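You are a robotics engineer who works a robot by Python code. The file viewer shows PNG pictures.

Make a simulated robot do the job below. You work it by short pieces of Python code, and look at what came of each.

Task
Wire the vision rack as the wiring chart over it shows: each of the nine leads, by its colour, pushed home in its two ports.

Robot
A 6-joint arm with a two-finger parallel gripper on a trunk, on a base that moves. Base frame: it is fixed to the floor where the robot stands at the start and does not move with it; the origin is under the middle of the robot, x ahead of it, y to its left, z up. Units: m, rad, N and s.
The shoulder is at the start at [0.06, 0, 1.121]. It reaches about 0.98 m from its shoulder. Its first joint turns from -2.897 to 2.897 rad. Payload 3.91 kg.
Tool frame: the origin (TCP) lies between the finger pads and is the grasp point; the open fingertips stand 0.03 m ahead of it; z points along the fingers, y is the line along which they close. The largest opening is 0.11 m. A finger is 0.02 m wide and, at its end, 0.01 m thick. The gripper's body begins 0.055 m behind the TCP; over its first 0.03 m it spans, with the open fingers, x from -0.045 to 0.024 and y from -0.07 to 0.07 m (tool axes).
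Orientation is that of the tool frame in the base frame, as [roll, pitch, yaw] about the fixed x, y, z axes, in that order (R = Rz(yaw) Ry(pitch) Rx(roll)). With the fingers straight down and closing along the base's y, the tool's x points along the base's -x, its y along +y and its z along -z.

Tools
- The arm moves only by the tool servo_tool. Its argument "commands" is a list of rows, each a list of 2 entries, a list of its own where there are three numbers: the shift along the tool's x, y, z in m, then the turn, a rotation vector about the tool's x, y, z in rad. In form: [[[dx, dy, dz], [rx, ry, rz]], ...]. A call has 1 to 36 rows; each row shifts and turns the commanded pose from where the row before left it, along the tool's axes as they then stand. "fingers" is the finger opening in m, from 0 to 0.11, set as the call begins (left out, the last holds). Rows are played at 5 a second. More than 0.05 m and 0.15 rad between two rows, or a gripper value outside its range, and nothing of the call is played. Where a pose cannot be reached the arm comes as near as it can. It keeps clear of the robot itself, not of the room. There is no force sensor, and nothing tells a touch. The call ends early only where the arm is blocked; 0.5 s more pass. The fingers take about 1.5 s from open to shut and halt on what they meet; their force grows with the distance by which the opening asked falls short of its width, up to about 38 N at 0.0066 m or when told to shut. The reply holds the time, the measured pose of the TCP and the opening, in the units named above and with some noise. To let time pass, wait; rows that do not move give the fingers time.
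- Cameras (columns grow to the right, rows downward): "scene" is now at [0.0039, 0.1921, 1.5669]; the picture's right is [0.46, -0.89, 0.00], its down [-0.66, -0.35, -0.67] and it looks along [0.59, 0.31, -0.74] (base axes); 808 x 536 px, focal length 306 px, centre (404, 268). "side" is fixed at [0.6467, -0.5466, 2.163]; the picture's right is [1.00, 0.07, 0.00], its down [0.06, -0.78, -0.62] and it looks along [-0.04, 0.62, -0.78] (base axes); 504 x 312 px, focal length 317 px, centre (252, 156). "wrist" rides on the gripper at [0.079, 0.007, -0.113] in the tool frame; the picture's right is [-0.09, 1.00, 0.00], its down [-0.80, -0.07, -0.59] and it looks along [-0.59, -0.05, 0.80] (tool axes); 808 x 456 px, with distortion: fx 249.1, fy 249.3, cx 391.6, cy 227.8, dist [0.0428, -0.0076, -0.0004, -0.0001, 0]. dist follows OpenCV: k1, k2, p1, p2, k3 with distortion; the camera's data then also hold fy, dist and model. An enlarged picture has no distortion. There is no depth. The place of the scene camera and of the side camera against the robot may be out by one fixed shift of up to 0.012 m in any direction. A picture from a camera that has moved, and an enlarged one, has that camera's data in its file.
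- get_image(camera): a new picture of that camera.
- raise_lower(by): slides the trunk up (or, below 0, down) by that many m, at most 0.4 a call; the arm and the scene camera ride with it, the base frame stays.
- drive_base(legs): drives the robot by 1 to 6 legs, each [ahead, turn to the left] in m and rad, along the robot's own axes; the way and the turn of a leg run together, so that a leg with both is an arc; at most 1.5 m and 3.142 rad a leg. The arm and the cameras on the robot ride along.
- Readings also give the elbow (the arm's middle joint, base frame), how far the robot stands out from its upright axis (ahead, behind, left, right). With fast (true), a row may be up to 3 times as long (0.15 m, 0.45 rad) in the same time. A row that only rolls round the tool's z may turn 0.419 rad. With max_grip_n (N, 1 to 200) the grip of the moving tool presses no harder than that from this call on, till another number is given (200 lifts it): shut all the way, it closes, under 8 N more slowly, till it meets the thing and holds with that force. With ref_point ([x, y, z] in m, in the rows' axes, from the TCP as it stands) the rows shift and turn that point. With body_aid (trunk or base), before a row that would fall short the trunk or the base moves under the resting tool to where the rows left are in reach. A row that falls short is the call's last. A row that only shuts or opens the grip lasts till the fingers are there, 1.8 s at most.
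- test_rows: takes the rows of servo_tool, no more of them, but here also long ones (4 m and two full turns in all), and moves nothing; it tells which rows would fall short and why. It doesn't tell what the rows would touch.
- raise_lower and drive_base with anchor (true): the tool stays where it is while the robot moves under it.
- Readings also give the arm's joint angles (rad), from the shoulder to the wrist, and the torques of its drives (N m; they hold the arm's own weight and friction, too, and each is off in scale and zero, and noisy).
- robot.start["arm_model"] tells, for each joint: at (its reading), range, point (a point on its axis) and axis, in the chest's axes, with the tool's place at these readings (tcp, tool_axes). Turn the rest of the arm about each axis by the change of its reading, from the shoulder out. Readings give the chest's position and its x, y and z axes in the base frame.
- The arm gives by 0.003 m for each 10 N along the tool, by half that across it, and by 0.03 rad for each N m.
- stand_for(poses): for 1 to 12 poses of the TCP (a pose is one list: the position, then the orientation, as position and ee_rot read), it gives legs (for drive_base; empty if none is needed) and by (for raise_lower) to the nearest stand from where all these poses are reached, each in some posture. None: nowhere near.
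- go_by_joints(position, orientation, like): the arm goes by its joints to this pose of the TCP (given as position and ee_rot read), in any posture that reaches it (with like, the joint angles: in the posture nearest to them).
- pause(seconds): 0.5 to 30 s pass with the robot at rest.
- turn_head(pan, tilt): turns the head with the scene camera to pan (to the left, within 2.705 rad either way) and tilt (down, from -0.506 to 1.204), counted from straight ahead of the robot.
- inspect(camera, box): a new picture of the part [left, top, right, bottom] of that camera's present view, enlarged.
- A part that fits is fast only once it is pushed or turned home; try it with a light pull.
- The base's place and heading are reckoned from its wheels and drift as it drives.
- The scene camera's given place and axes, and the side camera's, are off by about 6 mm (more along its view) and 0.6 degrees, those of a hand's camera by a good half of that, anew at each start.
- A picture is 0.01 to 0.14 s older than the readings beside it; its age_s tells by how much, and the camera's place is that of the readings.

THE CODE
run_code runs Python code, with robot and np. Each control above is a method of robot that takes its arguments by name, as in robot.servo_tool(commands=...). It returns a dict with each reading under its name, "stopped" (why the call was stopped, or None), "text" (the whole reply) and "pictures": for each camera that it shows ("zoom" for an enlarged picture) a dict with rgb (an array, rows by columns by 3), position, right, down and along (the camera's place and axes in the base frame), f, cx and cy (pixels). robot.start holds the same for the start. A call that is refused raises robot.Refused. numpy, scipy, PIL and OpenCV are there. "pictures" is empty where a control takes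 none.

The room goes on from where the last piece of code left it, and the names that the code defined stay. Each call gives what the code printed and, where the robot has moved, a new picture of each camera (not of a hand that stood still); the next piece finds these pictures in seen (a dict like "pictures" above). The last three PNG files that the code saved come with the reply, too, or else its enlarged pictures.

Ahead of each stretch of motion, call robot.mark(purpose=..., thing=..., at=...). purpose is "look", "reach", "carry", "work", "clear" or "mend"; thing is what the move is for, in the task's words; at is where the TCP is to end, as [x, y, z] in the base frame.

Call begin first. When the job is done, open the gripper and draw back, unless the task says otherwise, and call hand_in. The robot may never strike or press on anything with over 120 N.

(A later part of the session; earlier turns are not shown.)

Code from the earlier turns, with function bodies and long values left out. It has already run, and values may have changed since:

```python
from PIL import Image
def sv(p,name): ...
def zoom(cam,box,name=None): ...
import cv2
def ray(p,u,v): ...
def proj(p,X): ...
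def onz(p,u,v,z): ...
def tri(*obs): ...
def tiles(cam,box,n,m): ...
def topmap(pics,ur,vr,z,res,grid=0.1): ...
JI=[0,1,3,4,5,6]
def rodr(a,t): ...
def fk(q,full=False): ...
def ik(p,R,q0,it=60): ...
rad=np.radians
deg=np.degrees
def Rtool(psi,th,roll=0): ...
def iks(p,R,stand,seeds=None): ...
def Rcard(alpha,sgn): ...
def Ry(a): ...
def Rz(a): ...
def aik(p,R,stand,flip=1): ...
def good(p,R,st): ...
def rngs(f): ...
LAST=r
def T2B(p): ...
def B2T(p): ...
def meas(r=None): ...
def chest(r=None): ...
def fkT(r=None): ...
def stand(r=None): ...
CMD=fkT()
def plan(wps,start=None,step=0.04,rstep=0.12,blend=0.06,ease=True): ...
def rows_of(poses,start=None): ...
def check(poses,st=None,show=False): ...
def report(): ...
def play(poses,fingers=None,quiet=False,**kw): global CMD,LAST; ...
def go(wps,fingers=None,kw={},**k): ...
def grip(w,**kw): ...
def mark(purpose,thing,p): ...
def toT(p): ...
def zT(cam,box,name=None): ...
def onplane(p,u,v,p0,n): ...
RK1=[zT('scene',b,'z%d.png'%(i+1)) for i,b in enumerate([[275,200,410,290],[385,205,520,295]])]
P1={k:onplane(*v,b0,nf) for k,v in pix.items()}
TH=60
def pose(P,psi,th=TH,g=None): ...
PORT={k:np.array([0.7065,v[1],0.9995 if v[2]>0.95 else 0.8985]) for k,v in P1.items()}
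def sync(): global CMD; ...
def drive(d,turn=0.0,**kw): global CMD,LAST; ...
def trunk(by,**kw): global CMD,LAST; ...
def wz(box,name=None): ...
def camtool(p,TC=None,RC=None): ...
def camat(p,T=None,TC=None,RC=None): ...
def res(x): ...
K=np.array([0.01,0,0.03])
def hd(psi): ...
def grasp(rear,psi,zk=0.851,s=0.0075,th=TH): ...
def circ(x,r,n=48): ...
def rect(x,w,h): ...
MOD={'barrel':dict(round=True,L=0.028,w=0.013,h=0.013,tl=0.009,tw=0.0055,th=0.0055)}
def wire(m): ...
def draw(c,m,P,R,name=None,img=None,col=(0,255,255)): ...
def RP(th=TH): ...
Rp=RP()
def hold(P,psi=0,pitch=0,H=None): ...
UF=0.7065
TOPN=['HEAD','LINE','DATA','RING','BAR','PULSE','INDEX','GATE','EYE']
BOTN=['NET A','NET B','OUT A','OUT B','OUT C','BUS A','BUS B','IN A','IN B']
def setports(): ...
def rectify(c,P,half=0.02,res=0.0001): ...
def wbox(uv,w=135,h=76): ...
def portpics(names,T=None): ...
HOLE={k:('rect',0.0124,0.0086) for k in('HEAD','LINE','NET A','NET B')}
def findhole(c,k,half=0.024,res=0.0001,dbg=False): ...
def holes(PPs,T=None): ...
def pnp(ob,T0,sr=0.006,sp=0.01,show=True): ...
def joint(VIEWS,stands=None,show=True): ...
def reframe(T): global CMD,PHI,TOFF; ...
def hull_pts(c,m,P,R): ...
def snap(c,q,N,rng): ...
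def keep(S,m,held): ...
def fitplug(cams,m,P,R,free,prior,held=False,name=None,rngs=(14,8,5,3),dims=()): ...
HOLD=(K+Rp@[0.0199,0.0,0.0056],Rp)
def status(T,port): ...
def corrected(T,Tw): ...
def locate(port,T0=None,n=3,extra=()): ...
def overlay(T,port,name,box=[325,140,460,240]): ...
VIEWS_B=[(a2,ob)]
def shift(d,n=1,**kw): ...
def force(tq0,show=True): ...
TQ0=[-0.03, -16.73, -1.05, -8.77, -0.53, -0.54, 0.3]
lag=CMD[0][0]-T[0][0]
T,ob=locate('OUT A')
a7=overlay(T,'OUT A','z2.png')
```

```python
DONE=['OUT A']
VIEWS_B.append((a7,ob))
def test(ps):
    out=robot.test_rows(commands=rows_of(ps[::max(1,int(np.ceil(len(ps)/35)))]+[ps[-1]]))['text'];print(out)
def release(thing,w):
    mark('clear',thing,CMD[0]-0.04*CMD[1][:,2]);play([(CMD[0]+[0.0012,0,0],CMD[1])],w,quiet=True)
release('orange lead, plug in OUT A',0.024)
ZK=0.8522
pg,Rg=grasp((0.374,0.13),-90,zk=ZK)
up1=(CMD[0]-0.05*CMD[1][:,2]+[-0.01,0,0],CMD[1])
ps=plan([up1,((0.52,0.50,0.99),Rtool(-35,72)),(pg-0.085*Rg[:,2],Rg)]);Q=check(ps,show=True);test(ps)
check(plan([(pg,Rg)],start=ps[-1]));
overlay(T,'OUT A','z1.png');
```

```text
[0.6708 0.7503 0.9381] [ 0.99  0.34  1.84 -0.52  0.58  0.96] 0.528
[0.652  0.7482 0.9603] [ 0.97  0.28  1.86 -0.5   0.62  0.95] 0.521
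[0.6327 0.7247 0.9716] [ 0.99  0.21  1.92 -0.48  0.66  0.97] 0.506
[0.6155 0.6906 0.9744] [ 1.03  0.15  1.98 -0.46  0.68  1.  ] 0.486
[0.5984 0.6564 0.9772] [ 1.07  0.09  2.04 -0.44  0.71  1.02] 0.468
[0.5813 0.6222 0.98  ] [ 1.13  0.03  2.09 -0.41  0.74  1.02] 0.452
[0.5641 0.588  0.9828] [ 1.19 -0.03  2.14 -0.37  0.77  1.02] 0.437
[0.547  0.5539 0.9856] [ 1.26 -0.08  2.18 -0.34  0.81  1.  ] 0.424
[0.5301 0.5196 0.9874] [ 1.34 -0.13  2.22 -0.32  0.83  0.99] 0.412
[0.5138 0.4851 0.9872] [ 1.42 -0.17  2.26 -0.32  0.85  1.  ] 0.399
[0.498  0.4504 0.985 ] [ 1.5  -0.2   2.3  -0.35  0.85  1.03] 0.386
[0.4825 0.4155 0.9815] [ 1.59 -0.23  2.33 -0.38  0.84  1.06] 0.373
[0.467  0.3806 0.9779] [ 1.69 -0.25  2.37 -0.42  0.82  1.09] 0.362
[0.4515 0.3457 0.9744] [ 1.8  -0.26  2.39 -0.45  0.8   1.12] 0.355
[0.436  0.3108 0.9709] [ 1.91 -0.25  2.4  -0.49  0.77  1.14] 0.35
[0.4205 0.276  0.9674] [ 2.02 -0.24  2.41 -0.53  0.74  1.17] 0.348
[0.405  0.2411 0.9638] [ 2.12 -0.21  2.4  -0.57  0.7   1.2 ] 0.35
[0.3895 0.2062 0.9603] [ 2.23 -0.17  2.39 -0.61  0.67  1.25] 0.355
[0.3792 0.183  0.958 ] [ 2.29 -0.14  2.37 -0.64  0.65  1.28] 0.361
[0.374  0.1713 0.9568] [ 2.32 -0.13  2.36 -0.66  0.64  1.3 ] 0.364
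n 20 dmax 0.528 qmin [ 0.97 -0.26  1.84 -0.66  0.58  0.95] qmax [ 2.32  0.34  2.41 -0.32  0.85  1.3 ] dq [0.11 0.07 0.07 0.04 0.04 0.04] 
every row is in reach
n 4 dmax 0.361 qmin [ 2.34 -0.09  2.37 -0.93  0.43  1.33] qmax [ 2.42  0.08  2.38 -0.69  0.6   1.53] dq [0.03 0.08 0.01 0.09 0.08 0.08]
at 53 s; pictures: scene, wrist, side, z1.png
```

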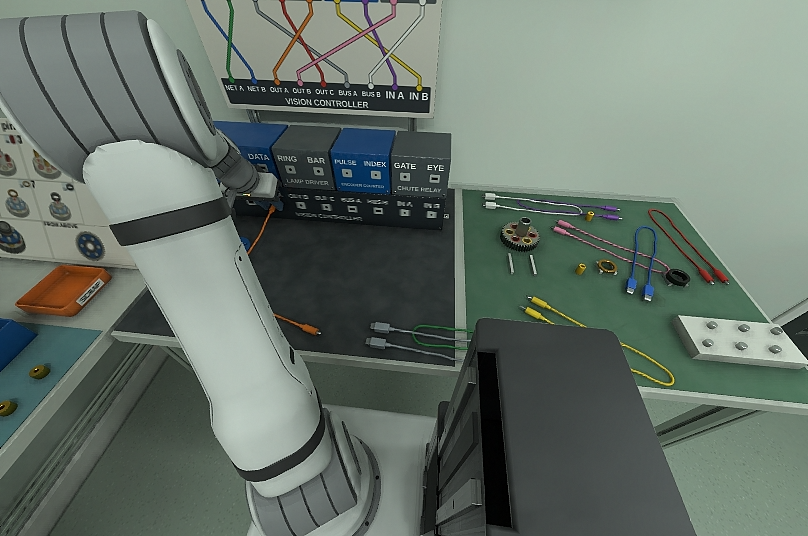

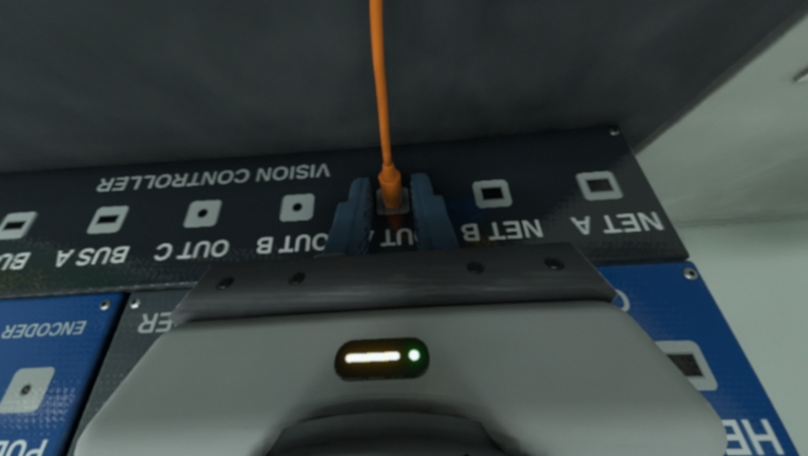

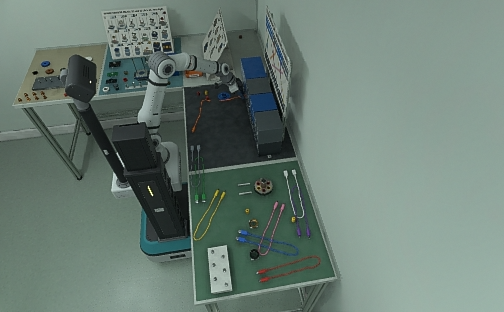

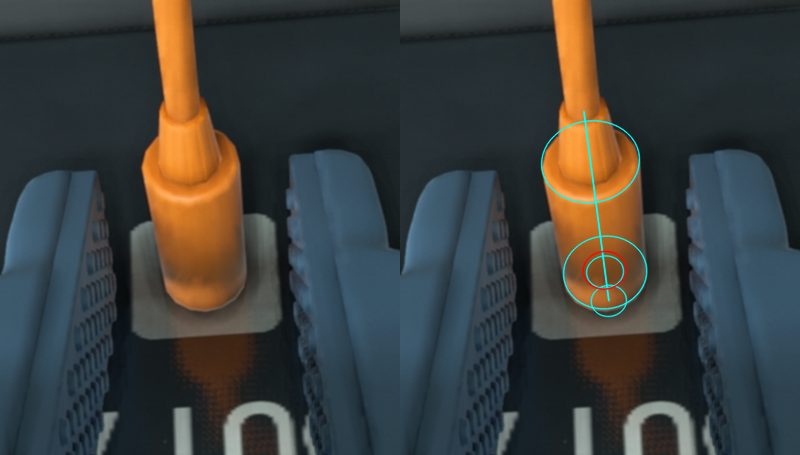

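```python
mark('reach','green lead, first plug',pg)
play(ps,0.026)
w1=wz([325,105,460,200],'z1.png')
zoom('side',[180,130,240,215],'z2.png');
s1=zT('scene',[190,180,325,270],'z3.png')
```

```text
t 57.7 cmd [0.374  0.1713 0.9568] meas-cmd mm [-0.4 -1.1 -0.3] fk-cmd [-0.6 -0.8 -0.5] rot mrad [0.6 3.1 0.2] w 0.0254 
  q [2.325, -0.127, 0.0, 2.361, -0.658, 0.641, 1.299] tq [0.66, -7.41, -1.0, -8.3, -0.52, -0.4, 0.23] stand [ 0.154   0.4197 90.0015  0.9304] stopped None
at 58 s; pictures: scene, wrist, side, z1.png, z2.png, z3.png
```

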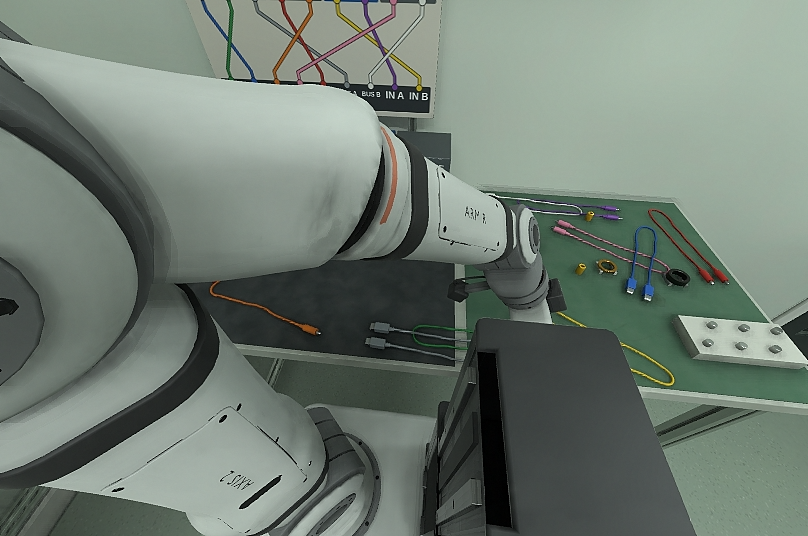

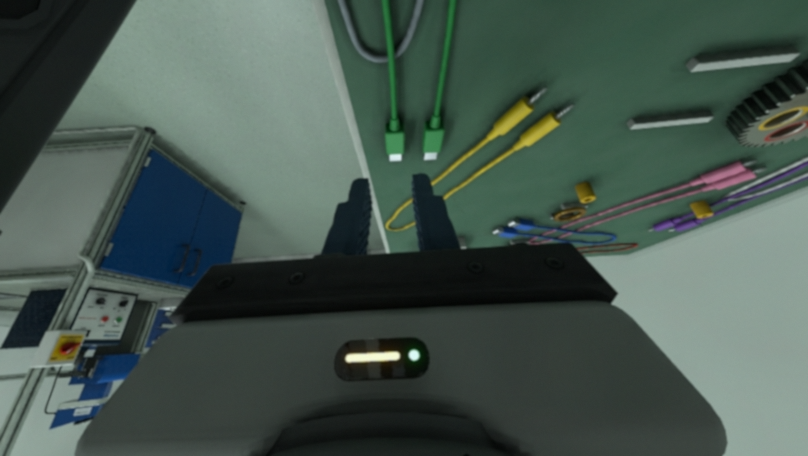

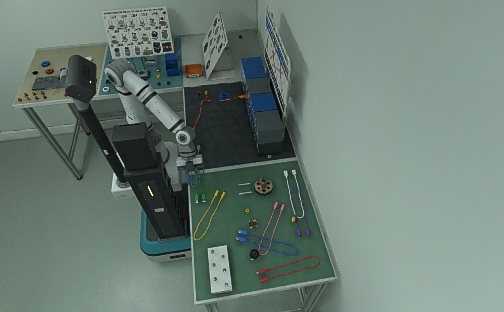

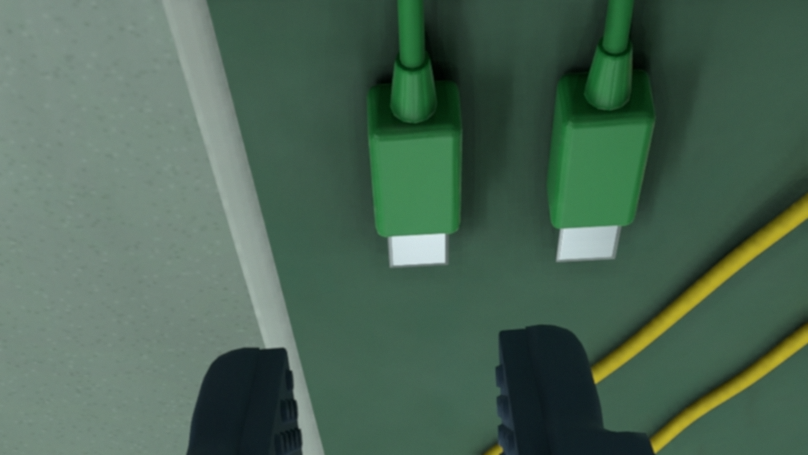

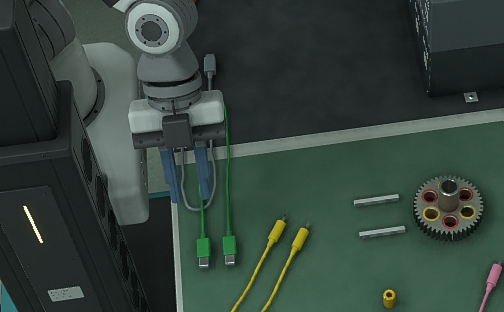

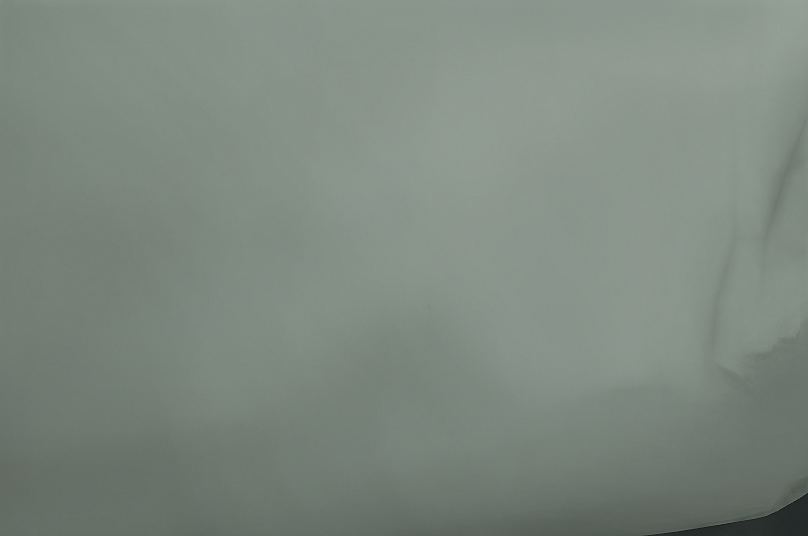

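```python
ZTAB=0.8513
MOD['net']=dict(round=False,L=0.028,w=0.0165,h=0.012,tl=0.012,tw=0.0116,th=0.008,b=0.0015)
def init(c,m,front,rear):
    """front/rear: pixels of the middle of the body's top front and top rear edges"""
    a=onz(c,*front,ZTAB+m['h']);b=onz(c,*rear,ZTAB+m['h']);psi=deg(np.arctan2(a[1]-b[1],a[0]-b[0]));mid=(a+b)/2
    P=mid+hd(psi)*m['L']/2;P[2]=ZTAB+m['h']/2;return P,Rz(rad(psi))
def yaw(R): return deg(np.arctan2(R[1,0],R[0,0]))
def graspF(P,psi,back=0.0205,zk=None,th=TH):
    return pose(np.array([P[0],P[1],zk or ZK])-back*hd(psi),psi,th,K)
CUR='net';m=MOD[CUR];c=camat(w1)
P,R=init(c,m,(417,235),(415,130))
P,R,mm=fitplug([c],m,P,R,[0,1,5],[.005,.005,.1,.003,.003],name='z1.png',dims=('L','w'));print(P,yaw(R),mm)
pg,Rg=graspF(P,yaw(R))
go([(pg-0.028*Rg[:,2],Rg)],step=0.025)
w2=wz([325,120,460,215])
P,R,mm=fitplug([camat(w1),camat(w2)],mm,P,R,[0,1,2,5],[.005,.005,.002,.05,.003,.003,.003],name='z2.png',dims=('L','w','h'));print(P,yaw(R),mm)
sv(w2,'z3.png')
```

```text
fit [ 0.14  0.16  6.47 -0.9  -0.37] inl 124/124
[0.3771 0.1084 0.8573] -92.13101659492642 {'round': False, 'L': np.float64(0.02709860947439866), 'w': np.float64(0.016128192708037847), 'h': 0.012, 'tl': 0.012, 'tw': 0.0116, 'th': 0.008, 'b': 0.0015}
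t 59.0 cmd [0.3787 0.1492 0.9074] meas-cmd mm [-1.2 -2.   0.6] fk-cmd [-0.6 -1.9  0.8] rot mrad [1.7 3.1 4.4] w 0.0254 
  q [2.36, 0.014, 0.0, 2.375, -0.819, 0.525, 1.489] tq [0.33, -9.15, -1.06, -7.65, -0.5, -0.32, 0.17] stand [ 0.1538  0.4199 90.0015  0.9304] stopped None
fit [  1.53  -0.23   5.89  -1.45  13.96  -0.51 -16.56] inl 206/232
[0.3769 0.1069 0.8632] -92.21404666248634 {'round': False, 'L': np.float64(0.041057109054578454), 'w': np.float64(0.015622303733114639), 'h': np.float64(-0.004560216921420283), 'tl': 0.012, 'tw': 0.0116, 'th': 0.008, 'b': 0.0015}
at 59 s; pictures: scene, wrist, side, z1.png, z2.png, z3.png
```

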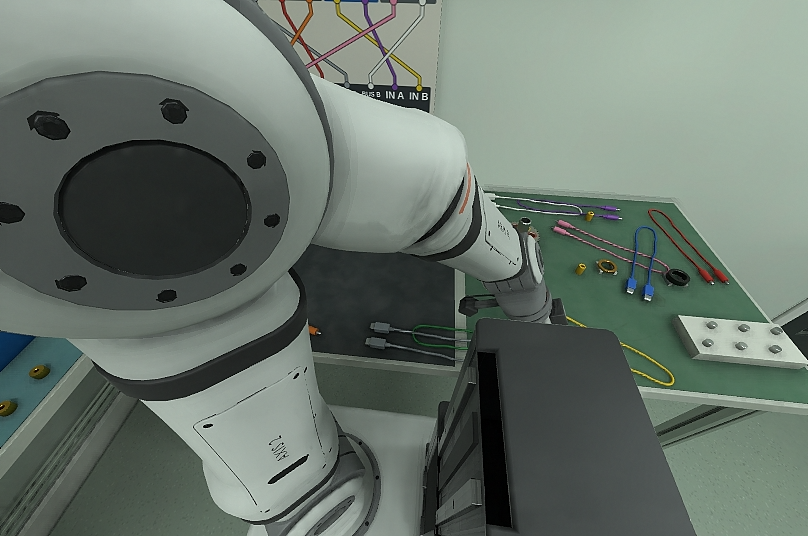

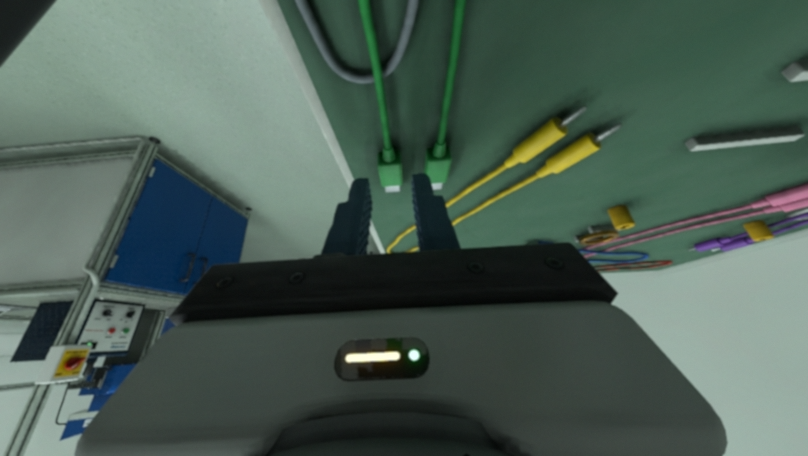

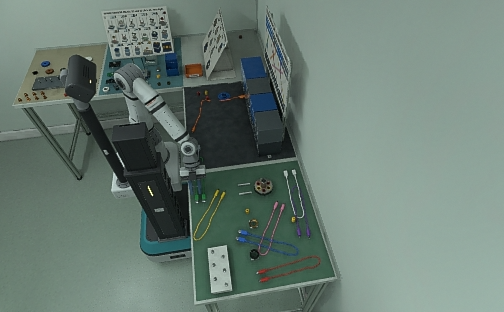

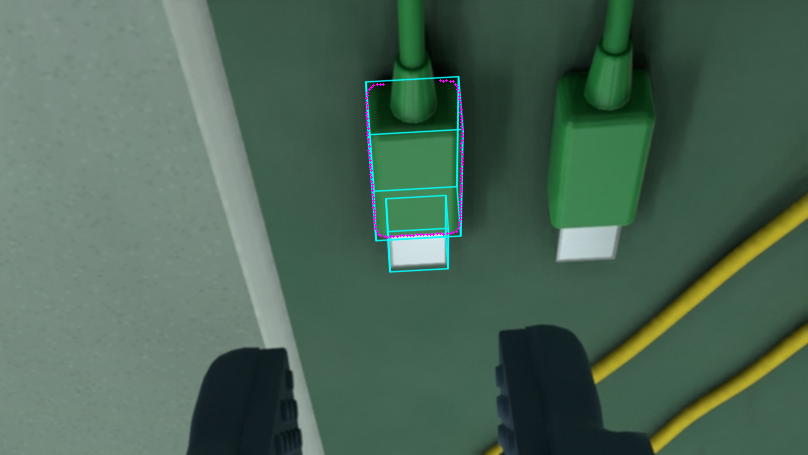

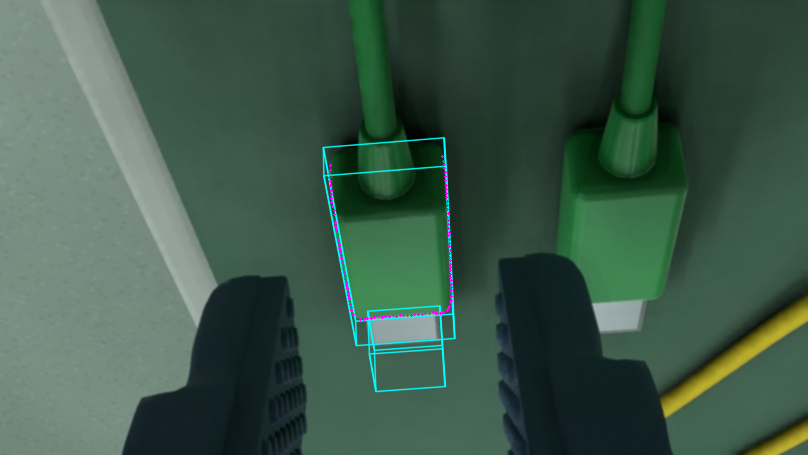

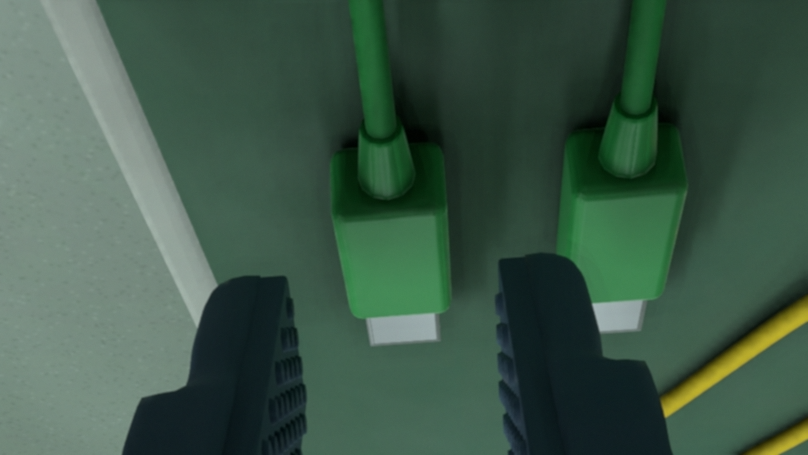

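```python
m=MOD['net'];m.update(L=0.0275,w=0.016,h=0.012,tl=0.011)
c=camat(w2);P,R=init(c,m,(402,317),(389,215))
P,R,mm=fitplug([c],m,P,R,[0,1,5],[.005,.005,.1,.002,.002],name='z1.png',dims=('L','w'));print(P,yaw(R),mm)
assert abs(P[0]-0.3771)<0.003 and abs(P[1]-0.1084)<0.005
pg,Rg=graspF(P,yaw(R))
go([(pg,Rg)],step=0.015)
w3=wz([325,135,460,225],'z2.png')
grip(0.0)
w4=wz([325,135,460,225],'z3.png')
```

```text
fit [-0.55 -0.11 -2.61 -0.82  0.05] inl 119/122
[0.3767 0.1102 0.8573] -92.14919205241866 {'round': False, 'L': np.float64(0.02668280396818734), 'w': np.float64(0.016045726142654624), 'h': 0.012, 'tl': 0.011, 'tw': 0.0116, 'th': 0.008, 'b': 0.0015}
t 59.8 cmd [0.3777 0.137  0.8832] meas-cmd mm [0.4 0.9 0.1] fk-cmd [-0.6 -0.6  0. ] rot mrad [1.7 3.1 4.7] w 0.0254 
  q [2.386, 0.082, 0.0, 2.384, -0.923, 0.463, 1.587] tq [0.16, -10.57, -1.12, -7.06, -0.47, -0.21, 0.26] stand [ 0.1539  0.4198 90.0015  0.9304] stopped None
t 60.5 cmd [0.3777 0.137  0.8832] meas-cmd mm [0.3 0.9 0. ] fk-cmd [-0.7 -0.9  0.1] rot mrad [1.7 3.1 4.7] w 0.0151 
  q [2.386, 0.082, 0.0, 2.384, -0.925, 0.463, 1.588] tq [0.27, -10.29, -1.24, -7.45, -0.4, -0.25, 0.2] stand [ 0.1539  0.4197 90.0015  0.9304] stopped None
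at 61 s; pictures: scene, wrist, side, z1.png, z2.png, z3.png
```

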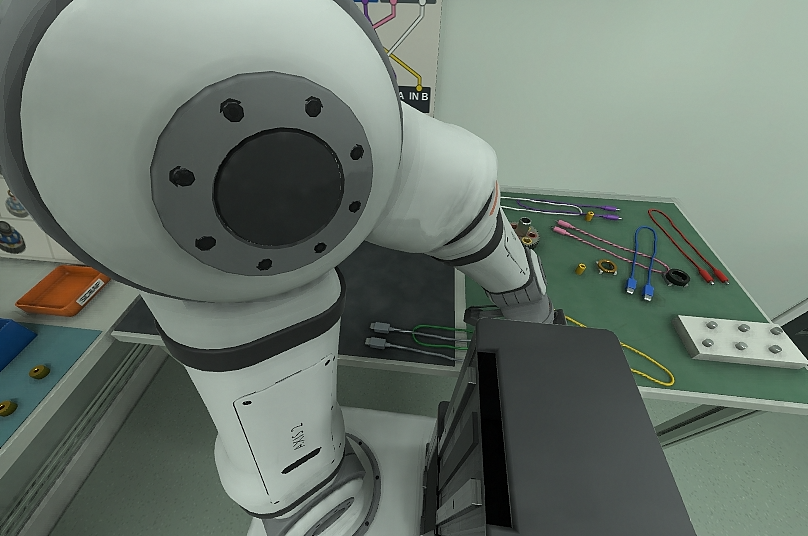

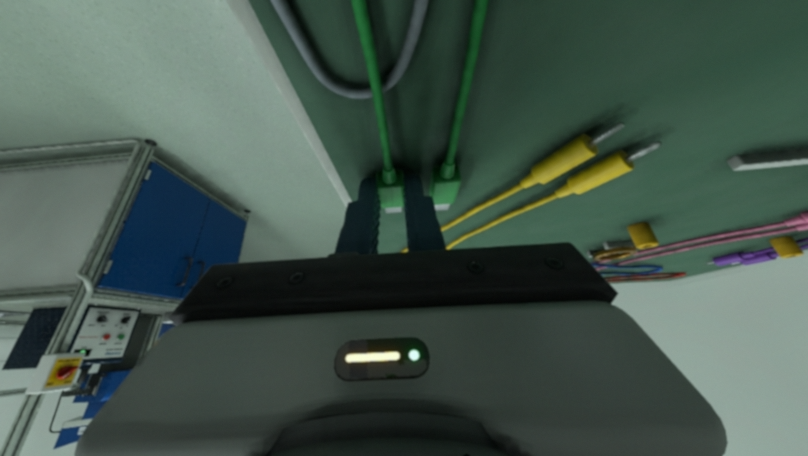

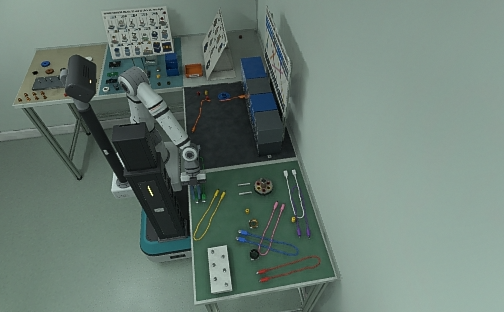

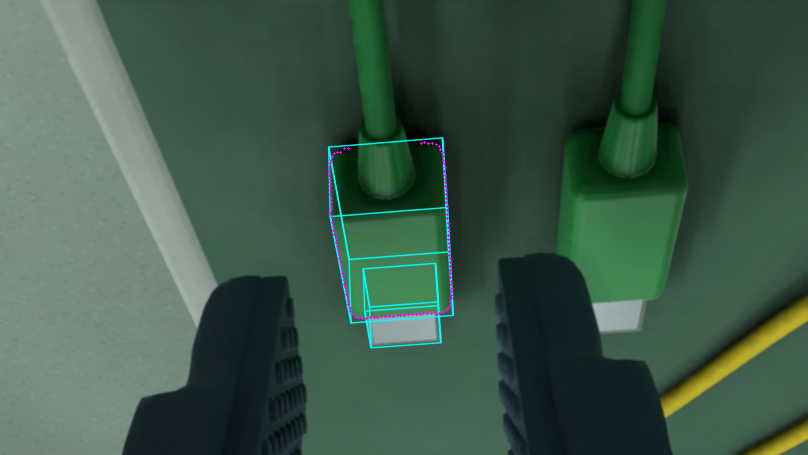

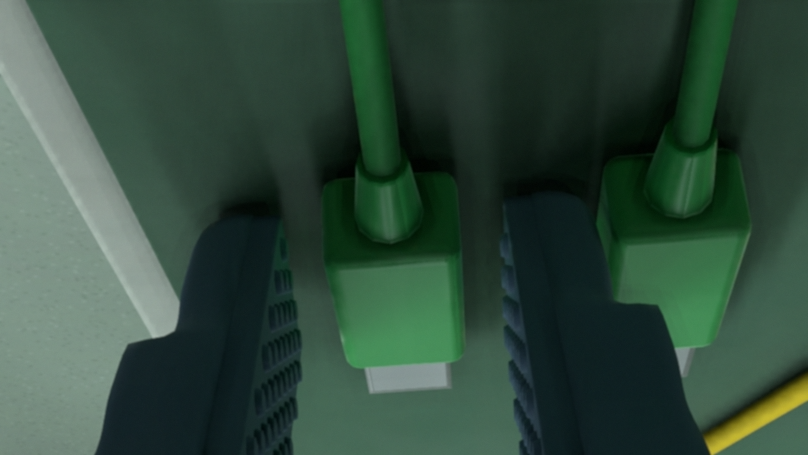

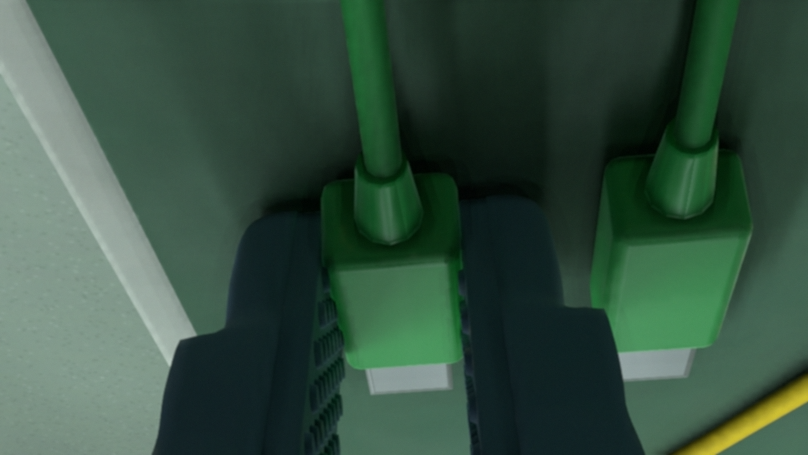

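```python
MOD['net'].update(L=0.027,w=0.016)
def fithold(pic,name=None,held=False,z0=None):
    m=MOD[CUR];H0=(K+Rp@[0.0205,0,m['h']/2-0.0007 if z0 is None else z0],Rp)
    H=fitplug([camtool(pic)],m,*H0,[0,1,2,5],[.004,.003,.0002,.03],held=held,name=name);print('in hand',Rp.T@(H[0]-K)*1e3);return H[:2]
H=fithold(w3,'z1.png');e=Rp.T@(H[0]-K);HOLD=(K+Rp@[e[0],0,e[2]],Rp);REF=w4
def at(P,psi,th): return pose(P,psi,th,HOLD[0])
mark('carry','green lead, plug to NET A',hold(PORT['NET A'])[0])
ps=plan([at((0.378,0.125,0.91),-92,60),at((0.385,0.24,1.02),-85,60),at((0.41,0.33,1.12),-70,55)],step=0.03);check(ps)
play(ps)
zoom('side',[170,80,290,215],'z2.png');
```

```text
fit [ 1.07 -0.16 -0.32 -3.44] inl 117/119
in hand [21.5704 -0.1566  4.9841]
n 14 dmax 0.433 qmin [ 1.62 -0.52  2.15 -0.87  0.49  1.25] qmax [ 2.38  0.05  2.38 -0.54  1.29  1.54] dq [0.09 0.07 0.04 0.09 0.08 0.09] 
t 63.8 cmd [0.3997 0.3583 1.1435] meas-cmd mm [-1.2 -1.   0.6] fk-cmd [-1.9 -0.6  0.4] rot mrad [-2.5  0.5 -0. ] w 0.0151 
  q [1.625, -0.524, 0.0, 2.154, -0.583, 1.295, 1.267] tq [-0.17, 0.65, -1.07, -9.63, -0.93, -0.36, 0.25] stand [ 0.1538  0.4198 90.0015  0.9304] stopped None
at 64 s; pictures: scene, wrist, side, z1.png, z2.png
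```

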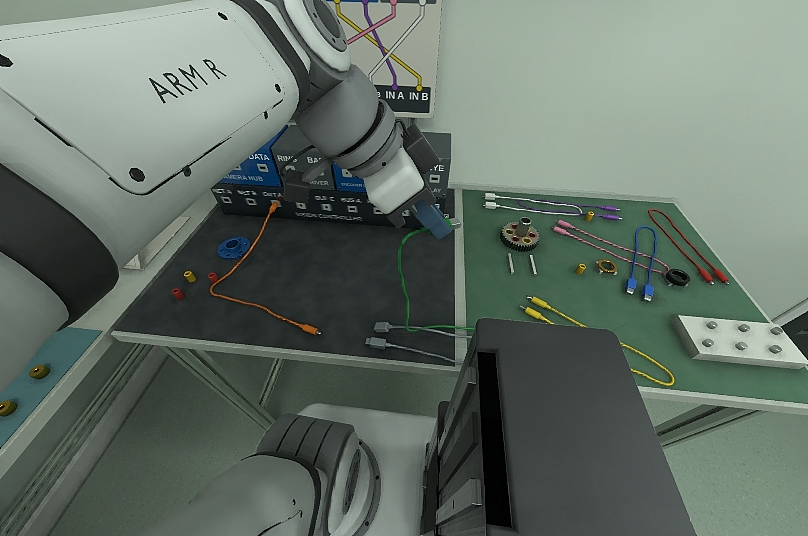

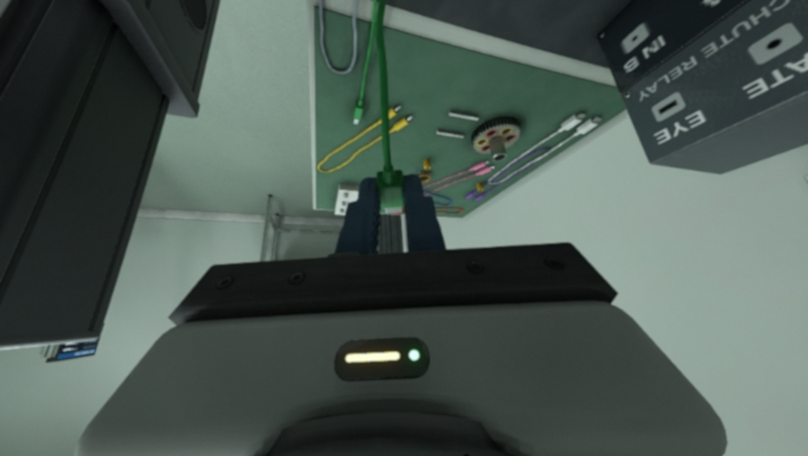

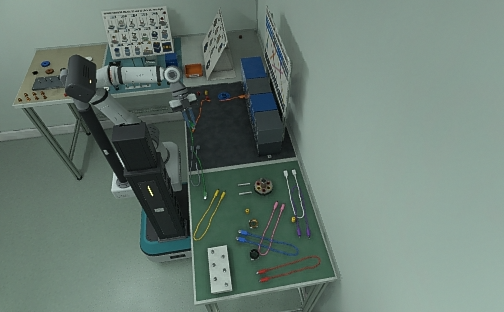

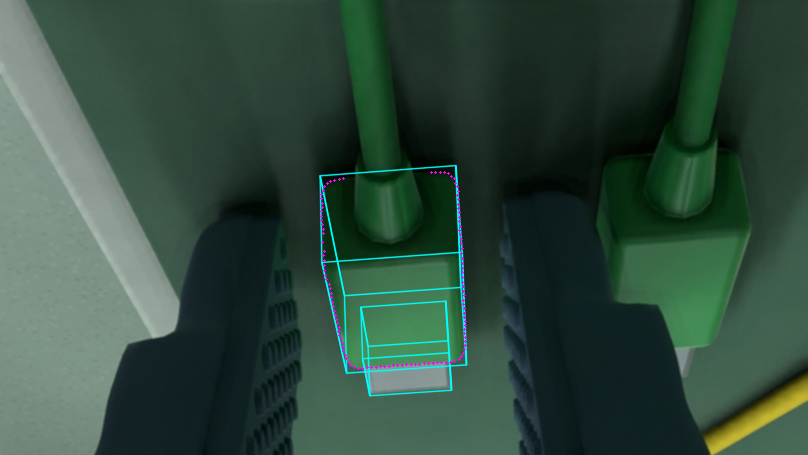

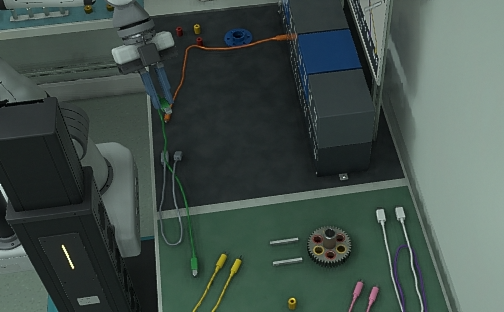

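```python
ps=plan([at((0.415,0.46,1.17),-55,52),at((0.44,0.50,1.24),-40,48)],step=0.025);check(ps)
play(ps)
zoom('side',[170,80,290,215],'z1.png');zoom('scene',[300,250,500,385],'z2.png');
```

```text
n 11 dmax 0.523 qmin [ 0.88 -0.54  1.86 -0.72  1.31  1.28] qmax [ 1.58 -0.48  2.15 -0.59  1.6   1.47] dq [0.11 0.01 0.05 0.02 0.05 0.06] 
t 65.3 cmd [0.4149 0.521  1.2596] meas-cmd mm [-17.5 -83.  -84.1] fk-cmd [-18.2 -82.6 -85.1] rot mrad [  65.9   57.6 -357.1] w 0.0151 
  q [1.223, -0.545, 0.0, 2.093, -0.637, 1.491, 1.421] tq [0.53, 0.52, -1.33, -8.77, -0.78, -0.4, 0.15] stand [ 0.1539  0.4198 90.0015  0.9304] stopped None
at 65 s; pictures: scene, wrist, side, z1.png, z2.png
```

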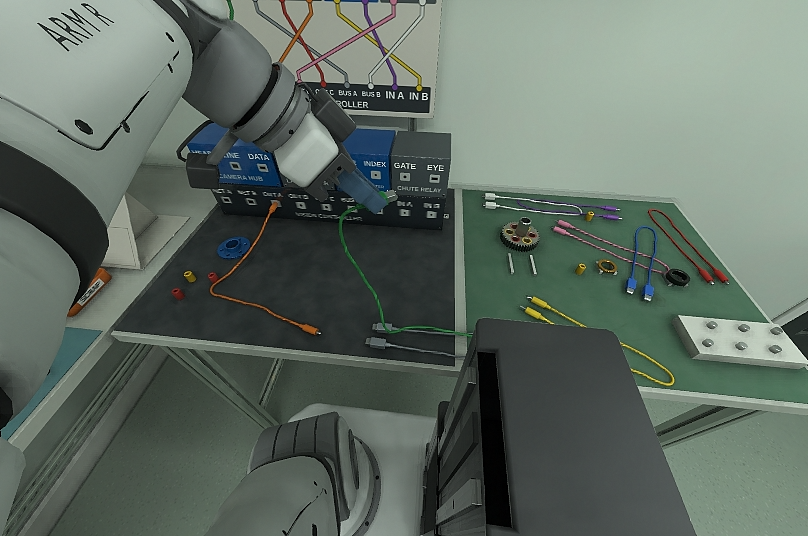

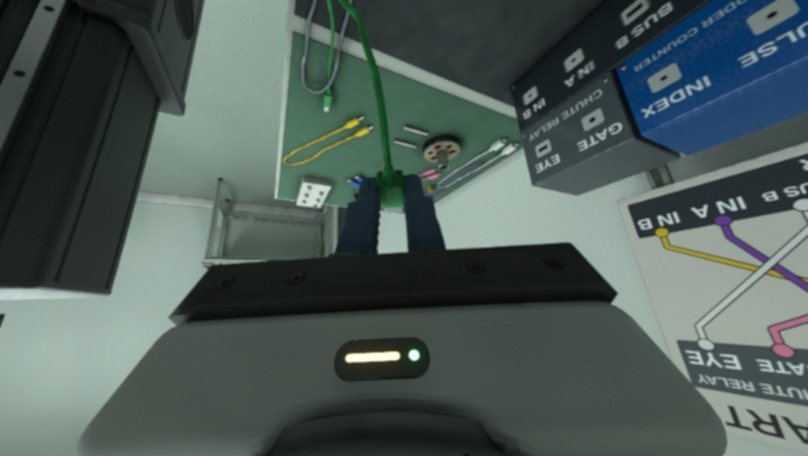

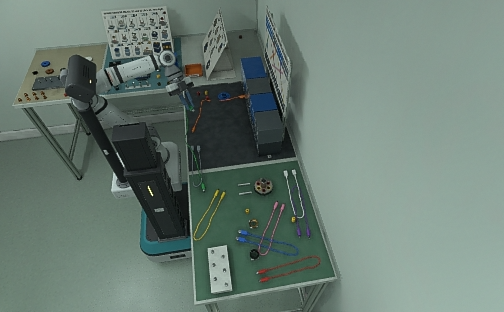

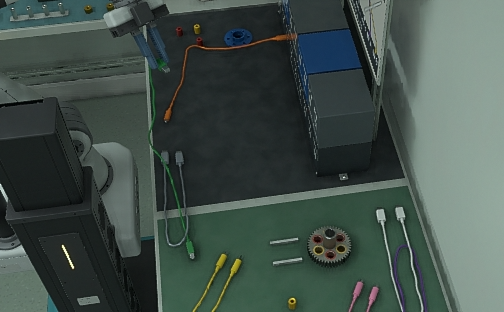

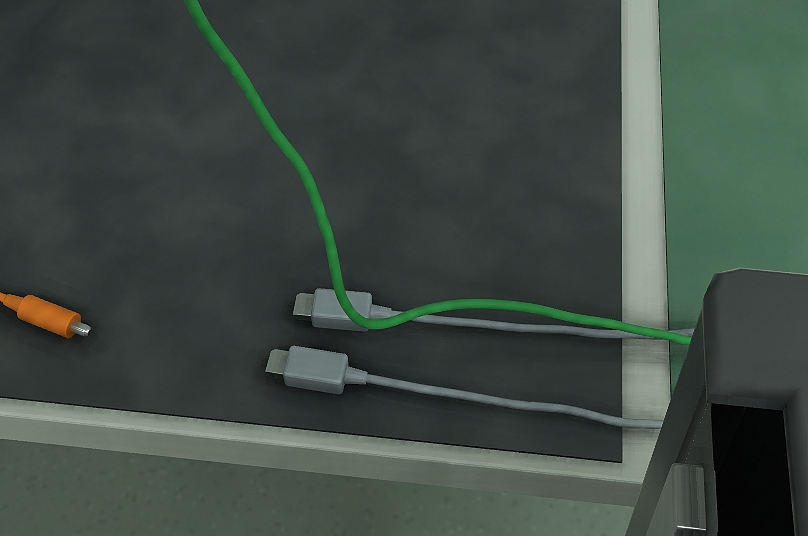

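```python
print(LAST['text']);print([k for k in LAST if k not in('text','pictures')])
i=int(np.argmin([np.linalg.norm(p-fkT()[0]) for p,R in ps]));print(i,[np.round((p-fkT()[0])*1e3,1) for p,R in ps[max(0,i-1):i+2]])
```

```text
time_s: 65.3
position: [0.2853, 0.5189, 1.1755]
ee_rot: [-3.139, 0.646, 2.316]
width: 0.0151
joint angles: [1.223, -0.545, 0.0, 2.093, -0.637, 1.491, 1.421]
joint torques: [0.53, 0.52, -1.33, -8.77, -0.78, -0.4, 0.15]
elbow: [-0.1097, 0.4108, 1.2921]
out of reach, approached as far as the arm can: row 5 (row 5: the arm would meet the robot's body; short by 0.012 m and 0.017 rad)
joints allow a turn about the tool's z of: [1.571, -4.363]
trunk travel left (down, up): [-0.356, 0.254]
robot x, y, heading: [0.0539, 0.4446, 1.8]
stands out: [0.26, 0.26, 0.263, 0.285]
chest position: [0.0522, 0.446, 0.9304]
chest axes: [[-0.2263, 0.9741, 0.0001], [-0.9741, -0.2263, 0.0001], [0.0001, -0.0001, 1.0]]
head pan, tilt: [-1.45, 0.84]
['stopped', 'time_s', 'position', 'ee_rot', 'width', 'joint angles', 'joint torques', 'elbow', 'out of reach, approached as far as the arm can', "joints allow a turn about the tool's z of", 'trunk travel left (down, up)', 'robot x, y, heading', 'stands out', 'chest position', 'chest axes', 'head pan, tilt']
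3 [array([  2. , -32.1, -12.8]), array([  1.6, -10.3,  -4.5]), array([ 1.1, 11.5,  3.8])]
at 65 s; pictures: none, as the robot has not moved
```

```python
def testok(ps):
    k=max(1,int(np.ceil(len(ps)/35)));sub=ps[k-1::k]
    if sub[-1] is not ps[-1]: sub=sub+[ps[-1]]
    t=robot.test_rows(commands=rows_of(sub))['text']
    if t.strip()!='every row is in reach': print('TEST',k,t);return False
    return True
def play(poses,fingers=None,quiet=False,pre=True,**kw):
    global CMD,LAST
    if pre and len(poses)>3 and not testok(poses): raise RuntimeError('path not ok')
    for i in range(0,len(poses),36):
        ch=poses[i:i+36];a=dict(commands=rows_of(ch),**kw)
        if fingers is not None and i==0: a['fingers']=float(fingers)
        LAST=robot.servo_tool(**a);CMD=ch[-1]
        if LAST['stopped'] or 'out of reach' in LAST['text'] or 'blocked' in LAST['text']:
            print('STOPPED',LAST['text']);report();CMD=fkT();raise RuntimeError('stopped')
    if not quiet: report()
    return LAST
sync()
ps=plan([at((0.56,0.52,1.07),-35,60),hold((0.62,0.80,0.97),-12),hold((0.645,0.8815,0.925)),hold(PORT['NET A']-[0.035,0,0])],step=0.035);check(ps)
play(ps)
T,ob=locate('NET A',n=5);status(T,'NET A');a1=overlay(T,'NET A','z1.png',box=[325,140,460,250])
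zoom('side',[170,70,290,190],'z2.png');
```

```text
n 20 dmax 0.584 qmin [ 0.74 -0.52  1.63 -0.63  0.72  1.18] qmax [ 1.22  0.49  2.09 -0.51  1.46  1.41] dq [0.06 0.06 0.05 0.02 0.08 0.05] 
TEST 1 would fall short: row 1, 2, 3 (row 1: the arm would meet the robot's body; short by 0.008 m and 0.017 rad; another posture of the arm reaches the last pose; with body_aid the robot looks for a place from which the rows are in reach)
Traceback (most recent call last):
  File "code49", line 21, in <module>
    play(ps)
    ~~~~^^^^
  File "code49", line 10, in play
    if pre and len(poses)>3 and not testok(poses): raise RuntimeError('path not ok')
                                                   ^^^^^^^^^^^^^^^^^^^^^^^^^^^^^^^^^
RuntimeError: path not ok
at 66 s; pictures: scene, wrist, side
```

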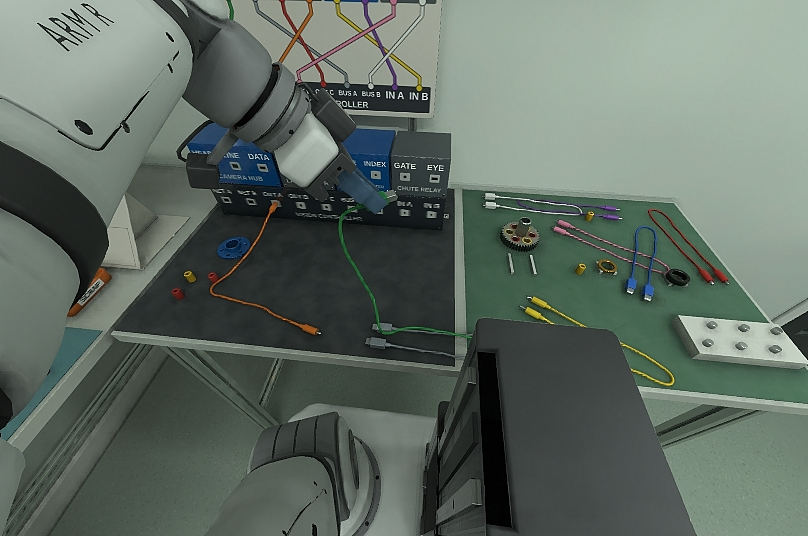

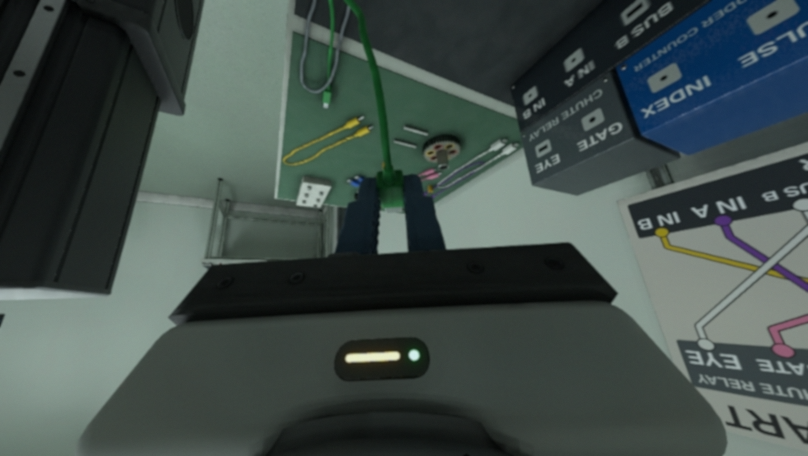

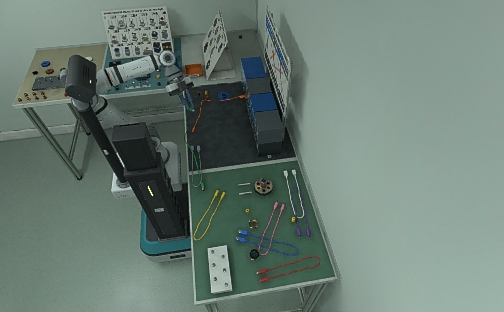

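```python
old=plan([at((0.415,0.46,1.17),-55,52),at((0.44,0.50,1.24),-40,48)],start=at((0.41,0.33,1.12),-70,55),step=0.025)
CMD=old[4];print(CMD[0]-fkT()[0])
first=(fkT()[0]+[0.012,0,-0.006],old[3][1])
ps=[first]+plan([at((0.56,0.50,1.07),-35,60),hold((0.62,0.80,0.97),-12),hold((0.645,0.8815,0.925)),hold(PORT['NET A']-[0.035,0,0])],step=0.035,start=first);check(ps)
play(ps)
T,ob=locate('NET A',n=5);status(T,'NET A');a1=overlay(T,'NET A','z1.png',box=[325,140,460,250])
zoom('side',[170,70,290,190],'z2.png');
```

```text
[0.0011 0.0115 0.0038]
n 21 dmax 0.584 qmin [ 0.74 -0.51  1.63 -0.63  0.72  1.17] qmax [ 1.25  0.49  2.09 -0.5   1.46  1.44] dq [0.06 0.06 0.05 0.03 0.09 0.07] 
t 70.8 cmd [0.6436 0.8815 0.926 ] meas-cmd mm [  7.8 -15.8  -3.1] fk-cmd [  7.9 -16.7  -2.8] rot mrad [  5.8   3.5 -19.4] w 0.0151 
  q [0.798, 0.485, 0.0, 1.649, -0.571, 0.707, 1.18] tq [-0.16, -20.12, -0.99, -8.9, -0.59, -0.53, 0.3] stand [ 0.1538  0.42   90.0015  0.9304] stopped None
pnp ['OUT B', 'OUT C'] dp mm [ -1.08 -13.12  -2.06] dr mrad [ 8.5  0.  -1.8] rms px 1.13
NET A tip-port mm [-25.08 -12.97  -2.06] face gap 36.08 roll,pitch,yaw deg [ 0.49  0.   -0.1 ]
at 71 s; pictures: scene, wrist, side, z1.png, z2.png
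```

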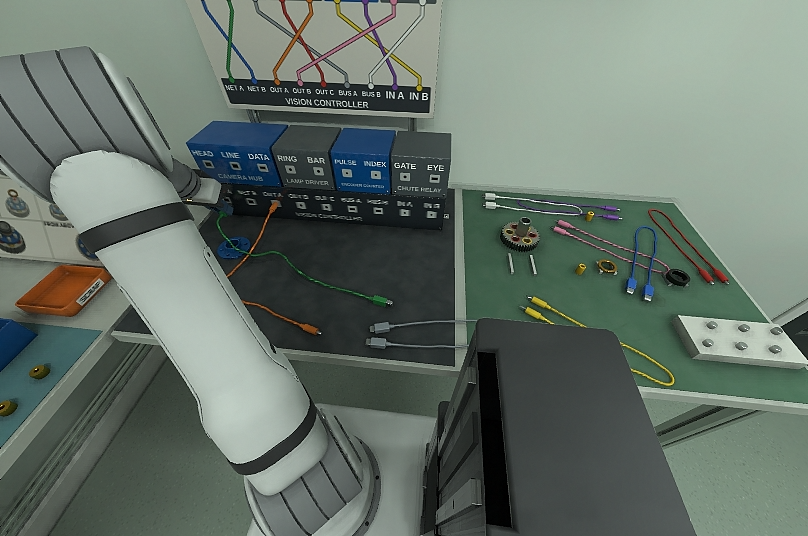

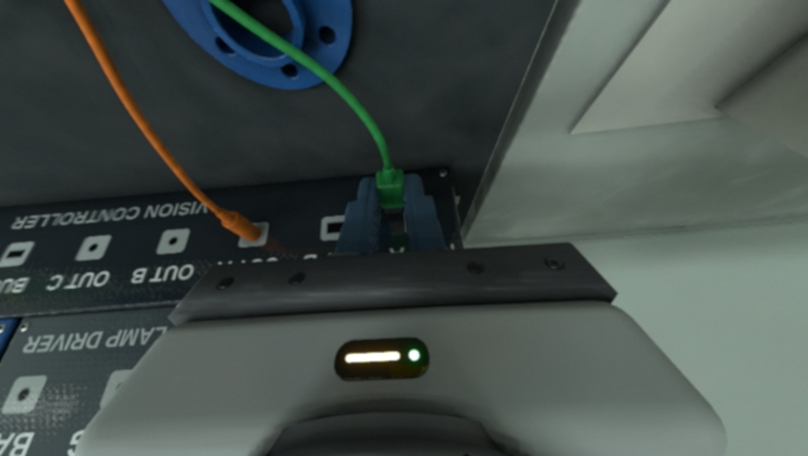

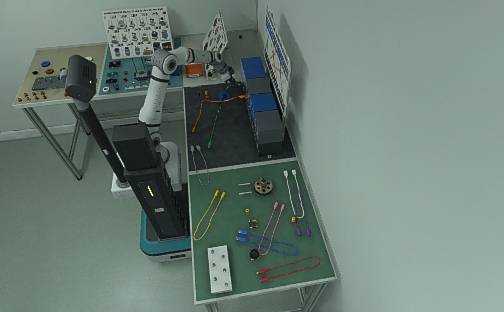

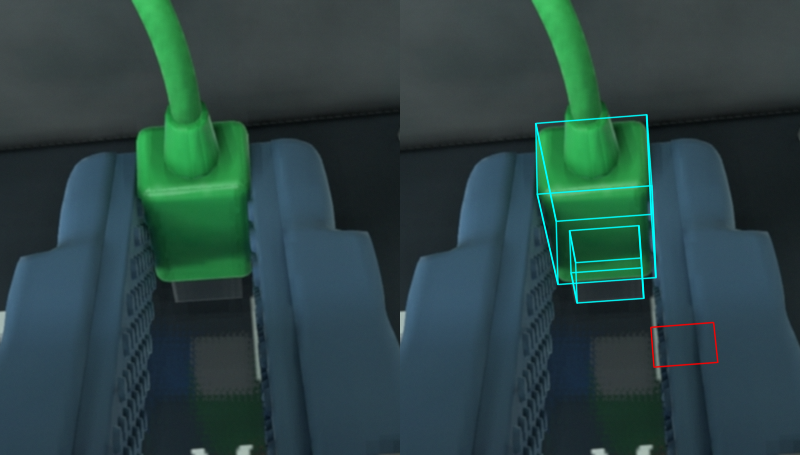

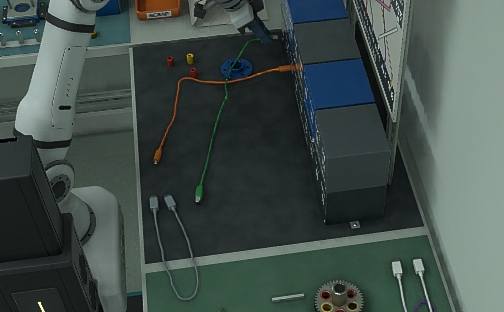

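```python
sync()
MRES=0.00025;MV0,MZ0=0.925,1.055;MW,MH=int(0.615/MRES),int(0.21/MRES)
MOS=np.zeros((MH,MW,3),np.uint8);
def m2w(x,y): return np.stack([np.full(np.shape(x),UF),MV0-np.asarray(x)*MRES,MZ0-np.asarray(y)*MRES],-1)
for c,names,xr in ((RK1[0],TOPN[:5]+BOTN[:5],(0,MW//2+60)),(RK1[1],TOPN[4:]+BOTN[4:],(MW//2+60,MW))):
    src=[];dst=[]
    for k in names:
        ty,w,h=HOLE[k];q=proj(c,P1[k]);g=c['rgb'][...,1].astype(float)
        x0,y0=int(round(q[0])),int(round(q[1]));hw,hh=(19,12) if ty=='rect' else (12,10)
        sub=g[y0-hh:y0+hh+1,x0-hw:x0+hw+1];lo=np.percentile(sub,4);hi=np.percentile(sub,85)
        msk=(sub<lo+0.5*(hi-lo)).astype(np.uint8);nl,lab,stt,cen=cv2.connectedComponentsWithStats(msk);j=lab[hh,hw]
        reg=cv2.dilate((lab==j).astype(np.uint8),np.ones((3,3)))>0;wgt=np.clip((hi*0.8+0.2*lo-sub)/(0.6*(hi-lo)),0,1)*reg
        Y,X=np.mgrid[-hh:hh+1,-hw:hw+1];dst.append([x0+(wgt*X).sum()/wgt.sum(),y0+(wgt*Y).sum()/wgt.sum()]);src.append([(MV0-PORT[k][1])/MRES,(MZ0-PORT[k][2])/MRES])
    src=np.array(src);dst=np.array(dst);Hm,_=cv2.findHomography(src,dst,0)
    print(np.round(cv2.perspectiveTransform(src[None],Hm)[0]-dst,2).T)
    wimg=cv2.warpPerspective(np.ascontiguousarray(c['rgb']),Hm,(MW,MH),flags=cv2.INTER_CUBIC|cv2.WARP_INVERSE_MAP)
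    MOS[:,xr[0]:xr[1]]=wimg[:,xr[0]:xr[1]]
MG=cv2.GaussianBlur(MOS[...,:2].mean(2).astype(np.float32),(0,0),1.0)
PH=26
ev=cv2.boxFilter(np.ones_like(MG),-1,(3,3));gx=cv2.Sobel(MG,cv2.CV_32F,1,0);gy=cv2.Sobel(MG,cv2.CV_32F,0,1)
bx=lambda a:cv2.boxFilter(a,-1,(2*PH-9,2*PH-9));a_,b_,c_=bx(gx*gx),bx(gx*gy),bx(gy*gy);ev=(a_+c_)/2-np.sqrt(((a_-c_)/2)**2+b_*b_)
ev[:70]=0;ev[-75:]=0;ev[:,:75]=0;ev[:,-75:]=0
FEAT=[];e2=ev.copy()
while len(FEAT)<260:
    y,x=np.unravel_index(np.argmax(e2),e2.shape)
    if e2[y,x]<450:break
    FEAT.append((x,y));e2[max(0,y-30):y+31,max(0,x-30):x+31]=0
print(len(FEAT));img=MOS.copy()
for x,y in FEAT: cv2.circle(img,(int(x),int(y)),3,(255,0,0),-1)
Image.fromarray(img).resize((MW*2//3,MH*2//3)).save('z1.png')
```

```text
[[ 0.02  0.02 -0.1   0.08 -0.01 -0.04  0.04  0.05 -0.06  0.01]
 [ 0.01  0.   -0.03  0.02  0.   -0.01  0.03 -0.06  0.08 -0.04]]
[[ 0.02  0.01 -0.07  0.06 -0.02  0.04 -0.04 -0.04  0.02  0.02]
 [ 0.01 -0.1   0.   -0.03  0.11  0.05 -0.    0.1  -0.1  -0.05]]
260
at 71 s; pictures: z1.png
```

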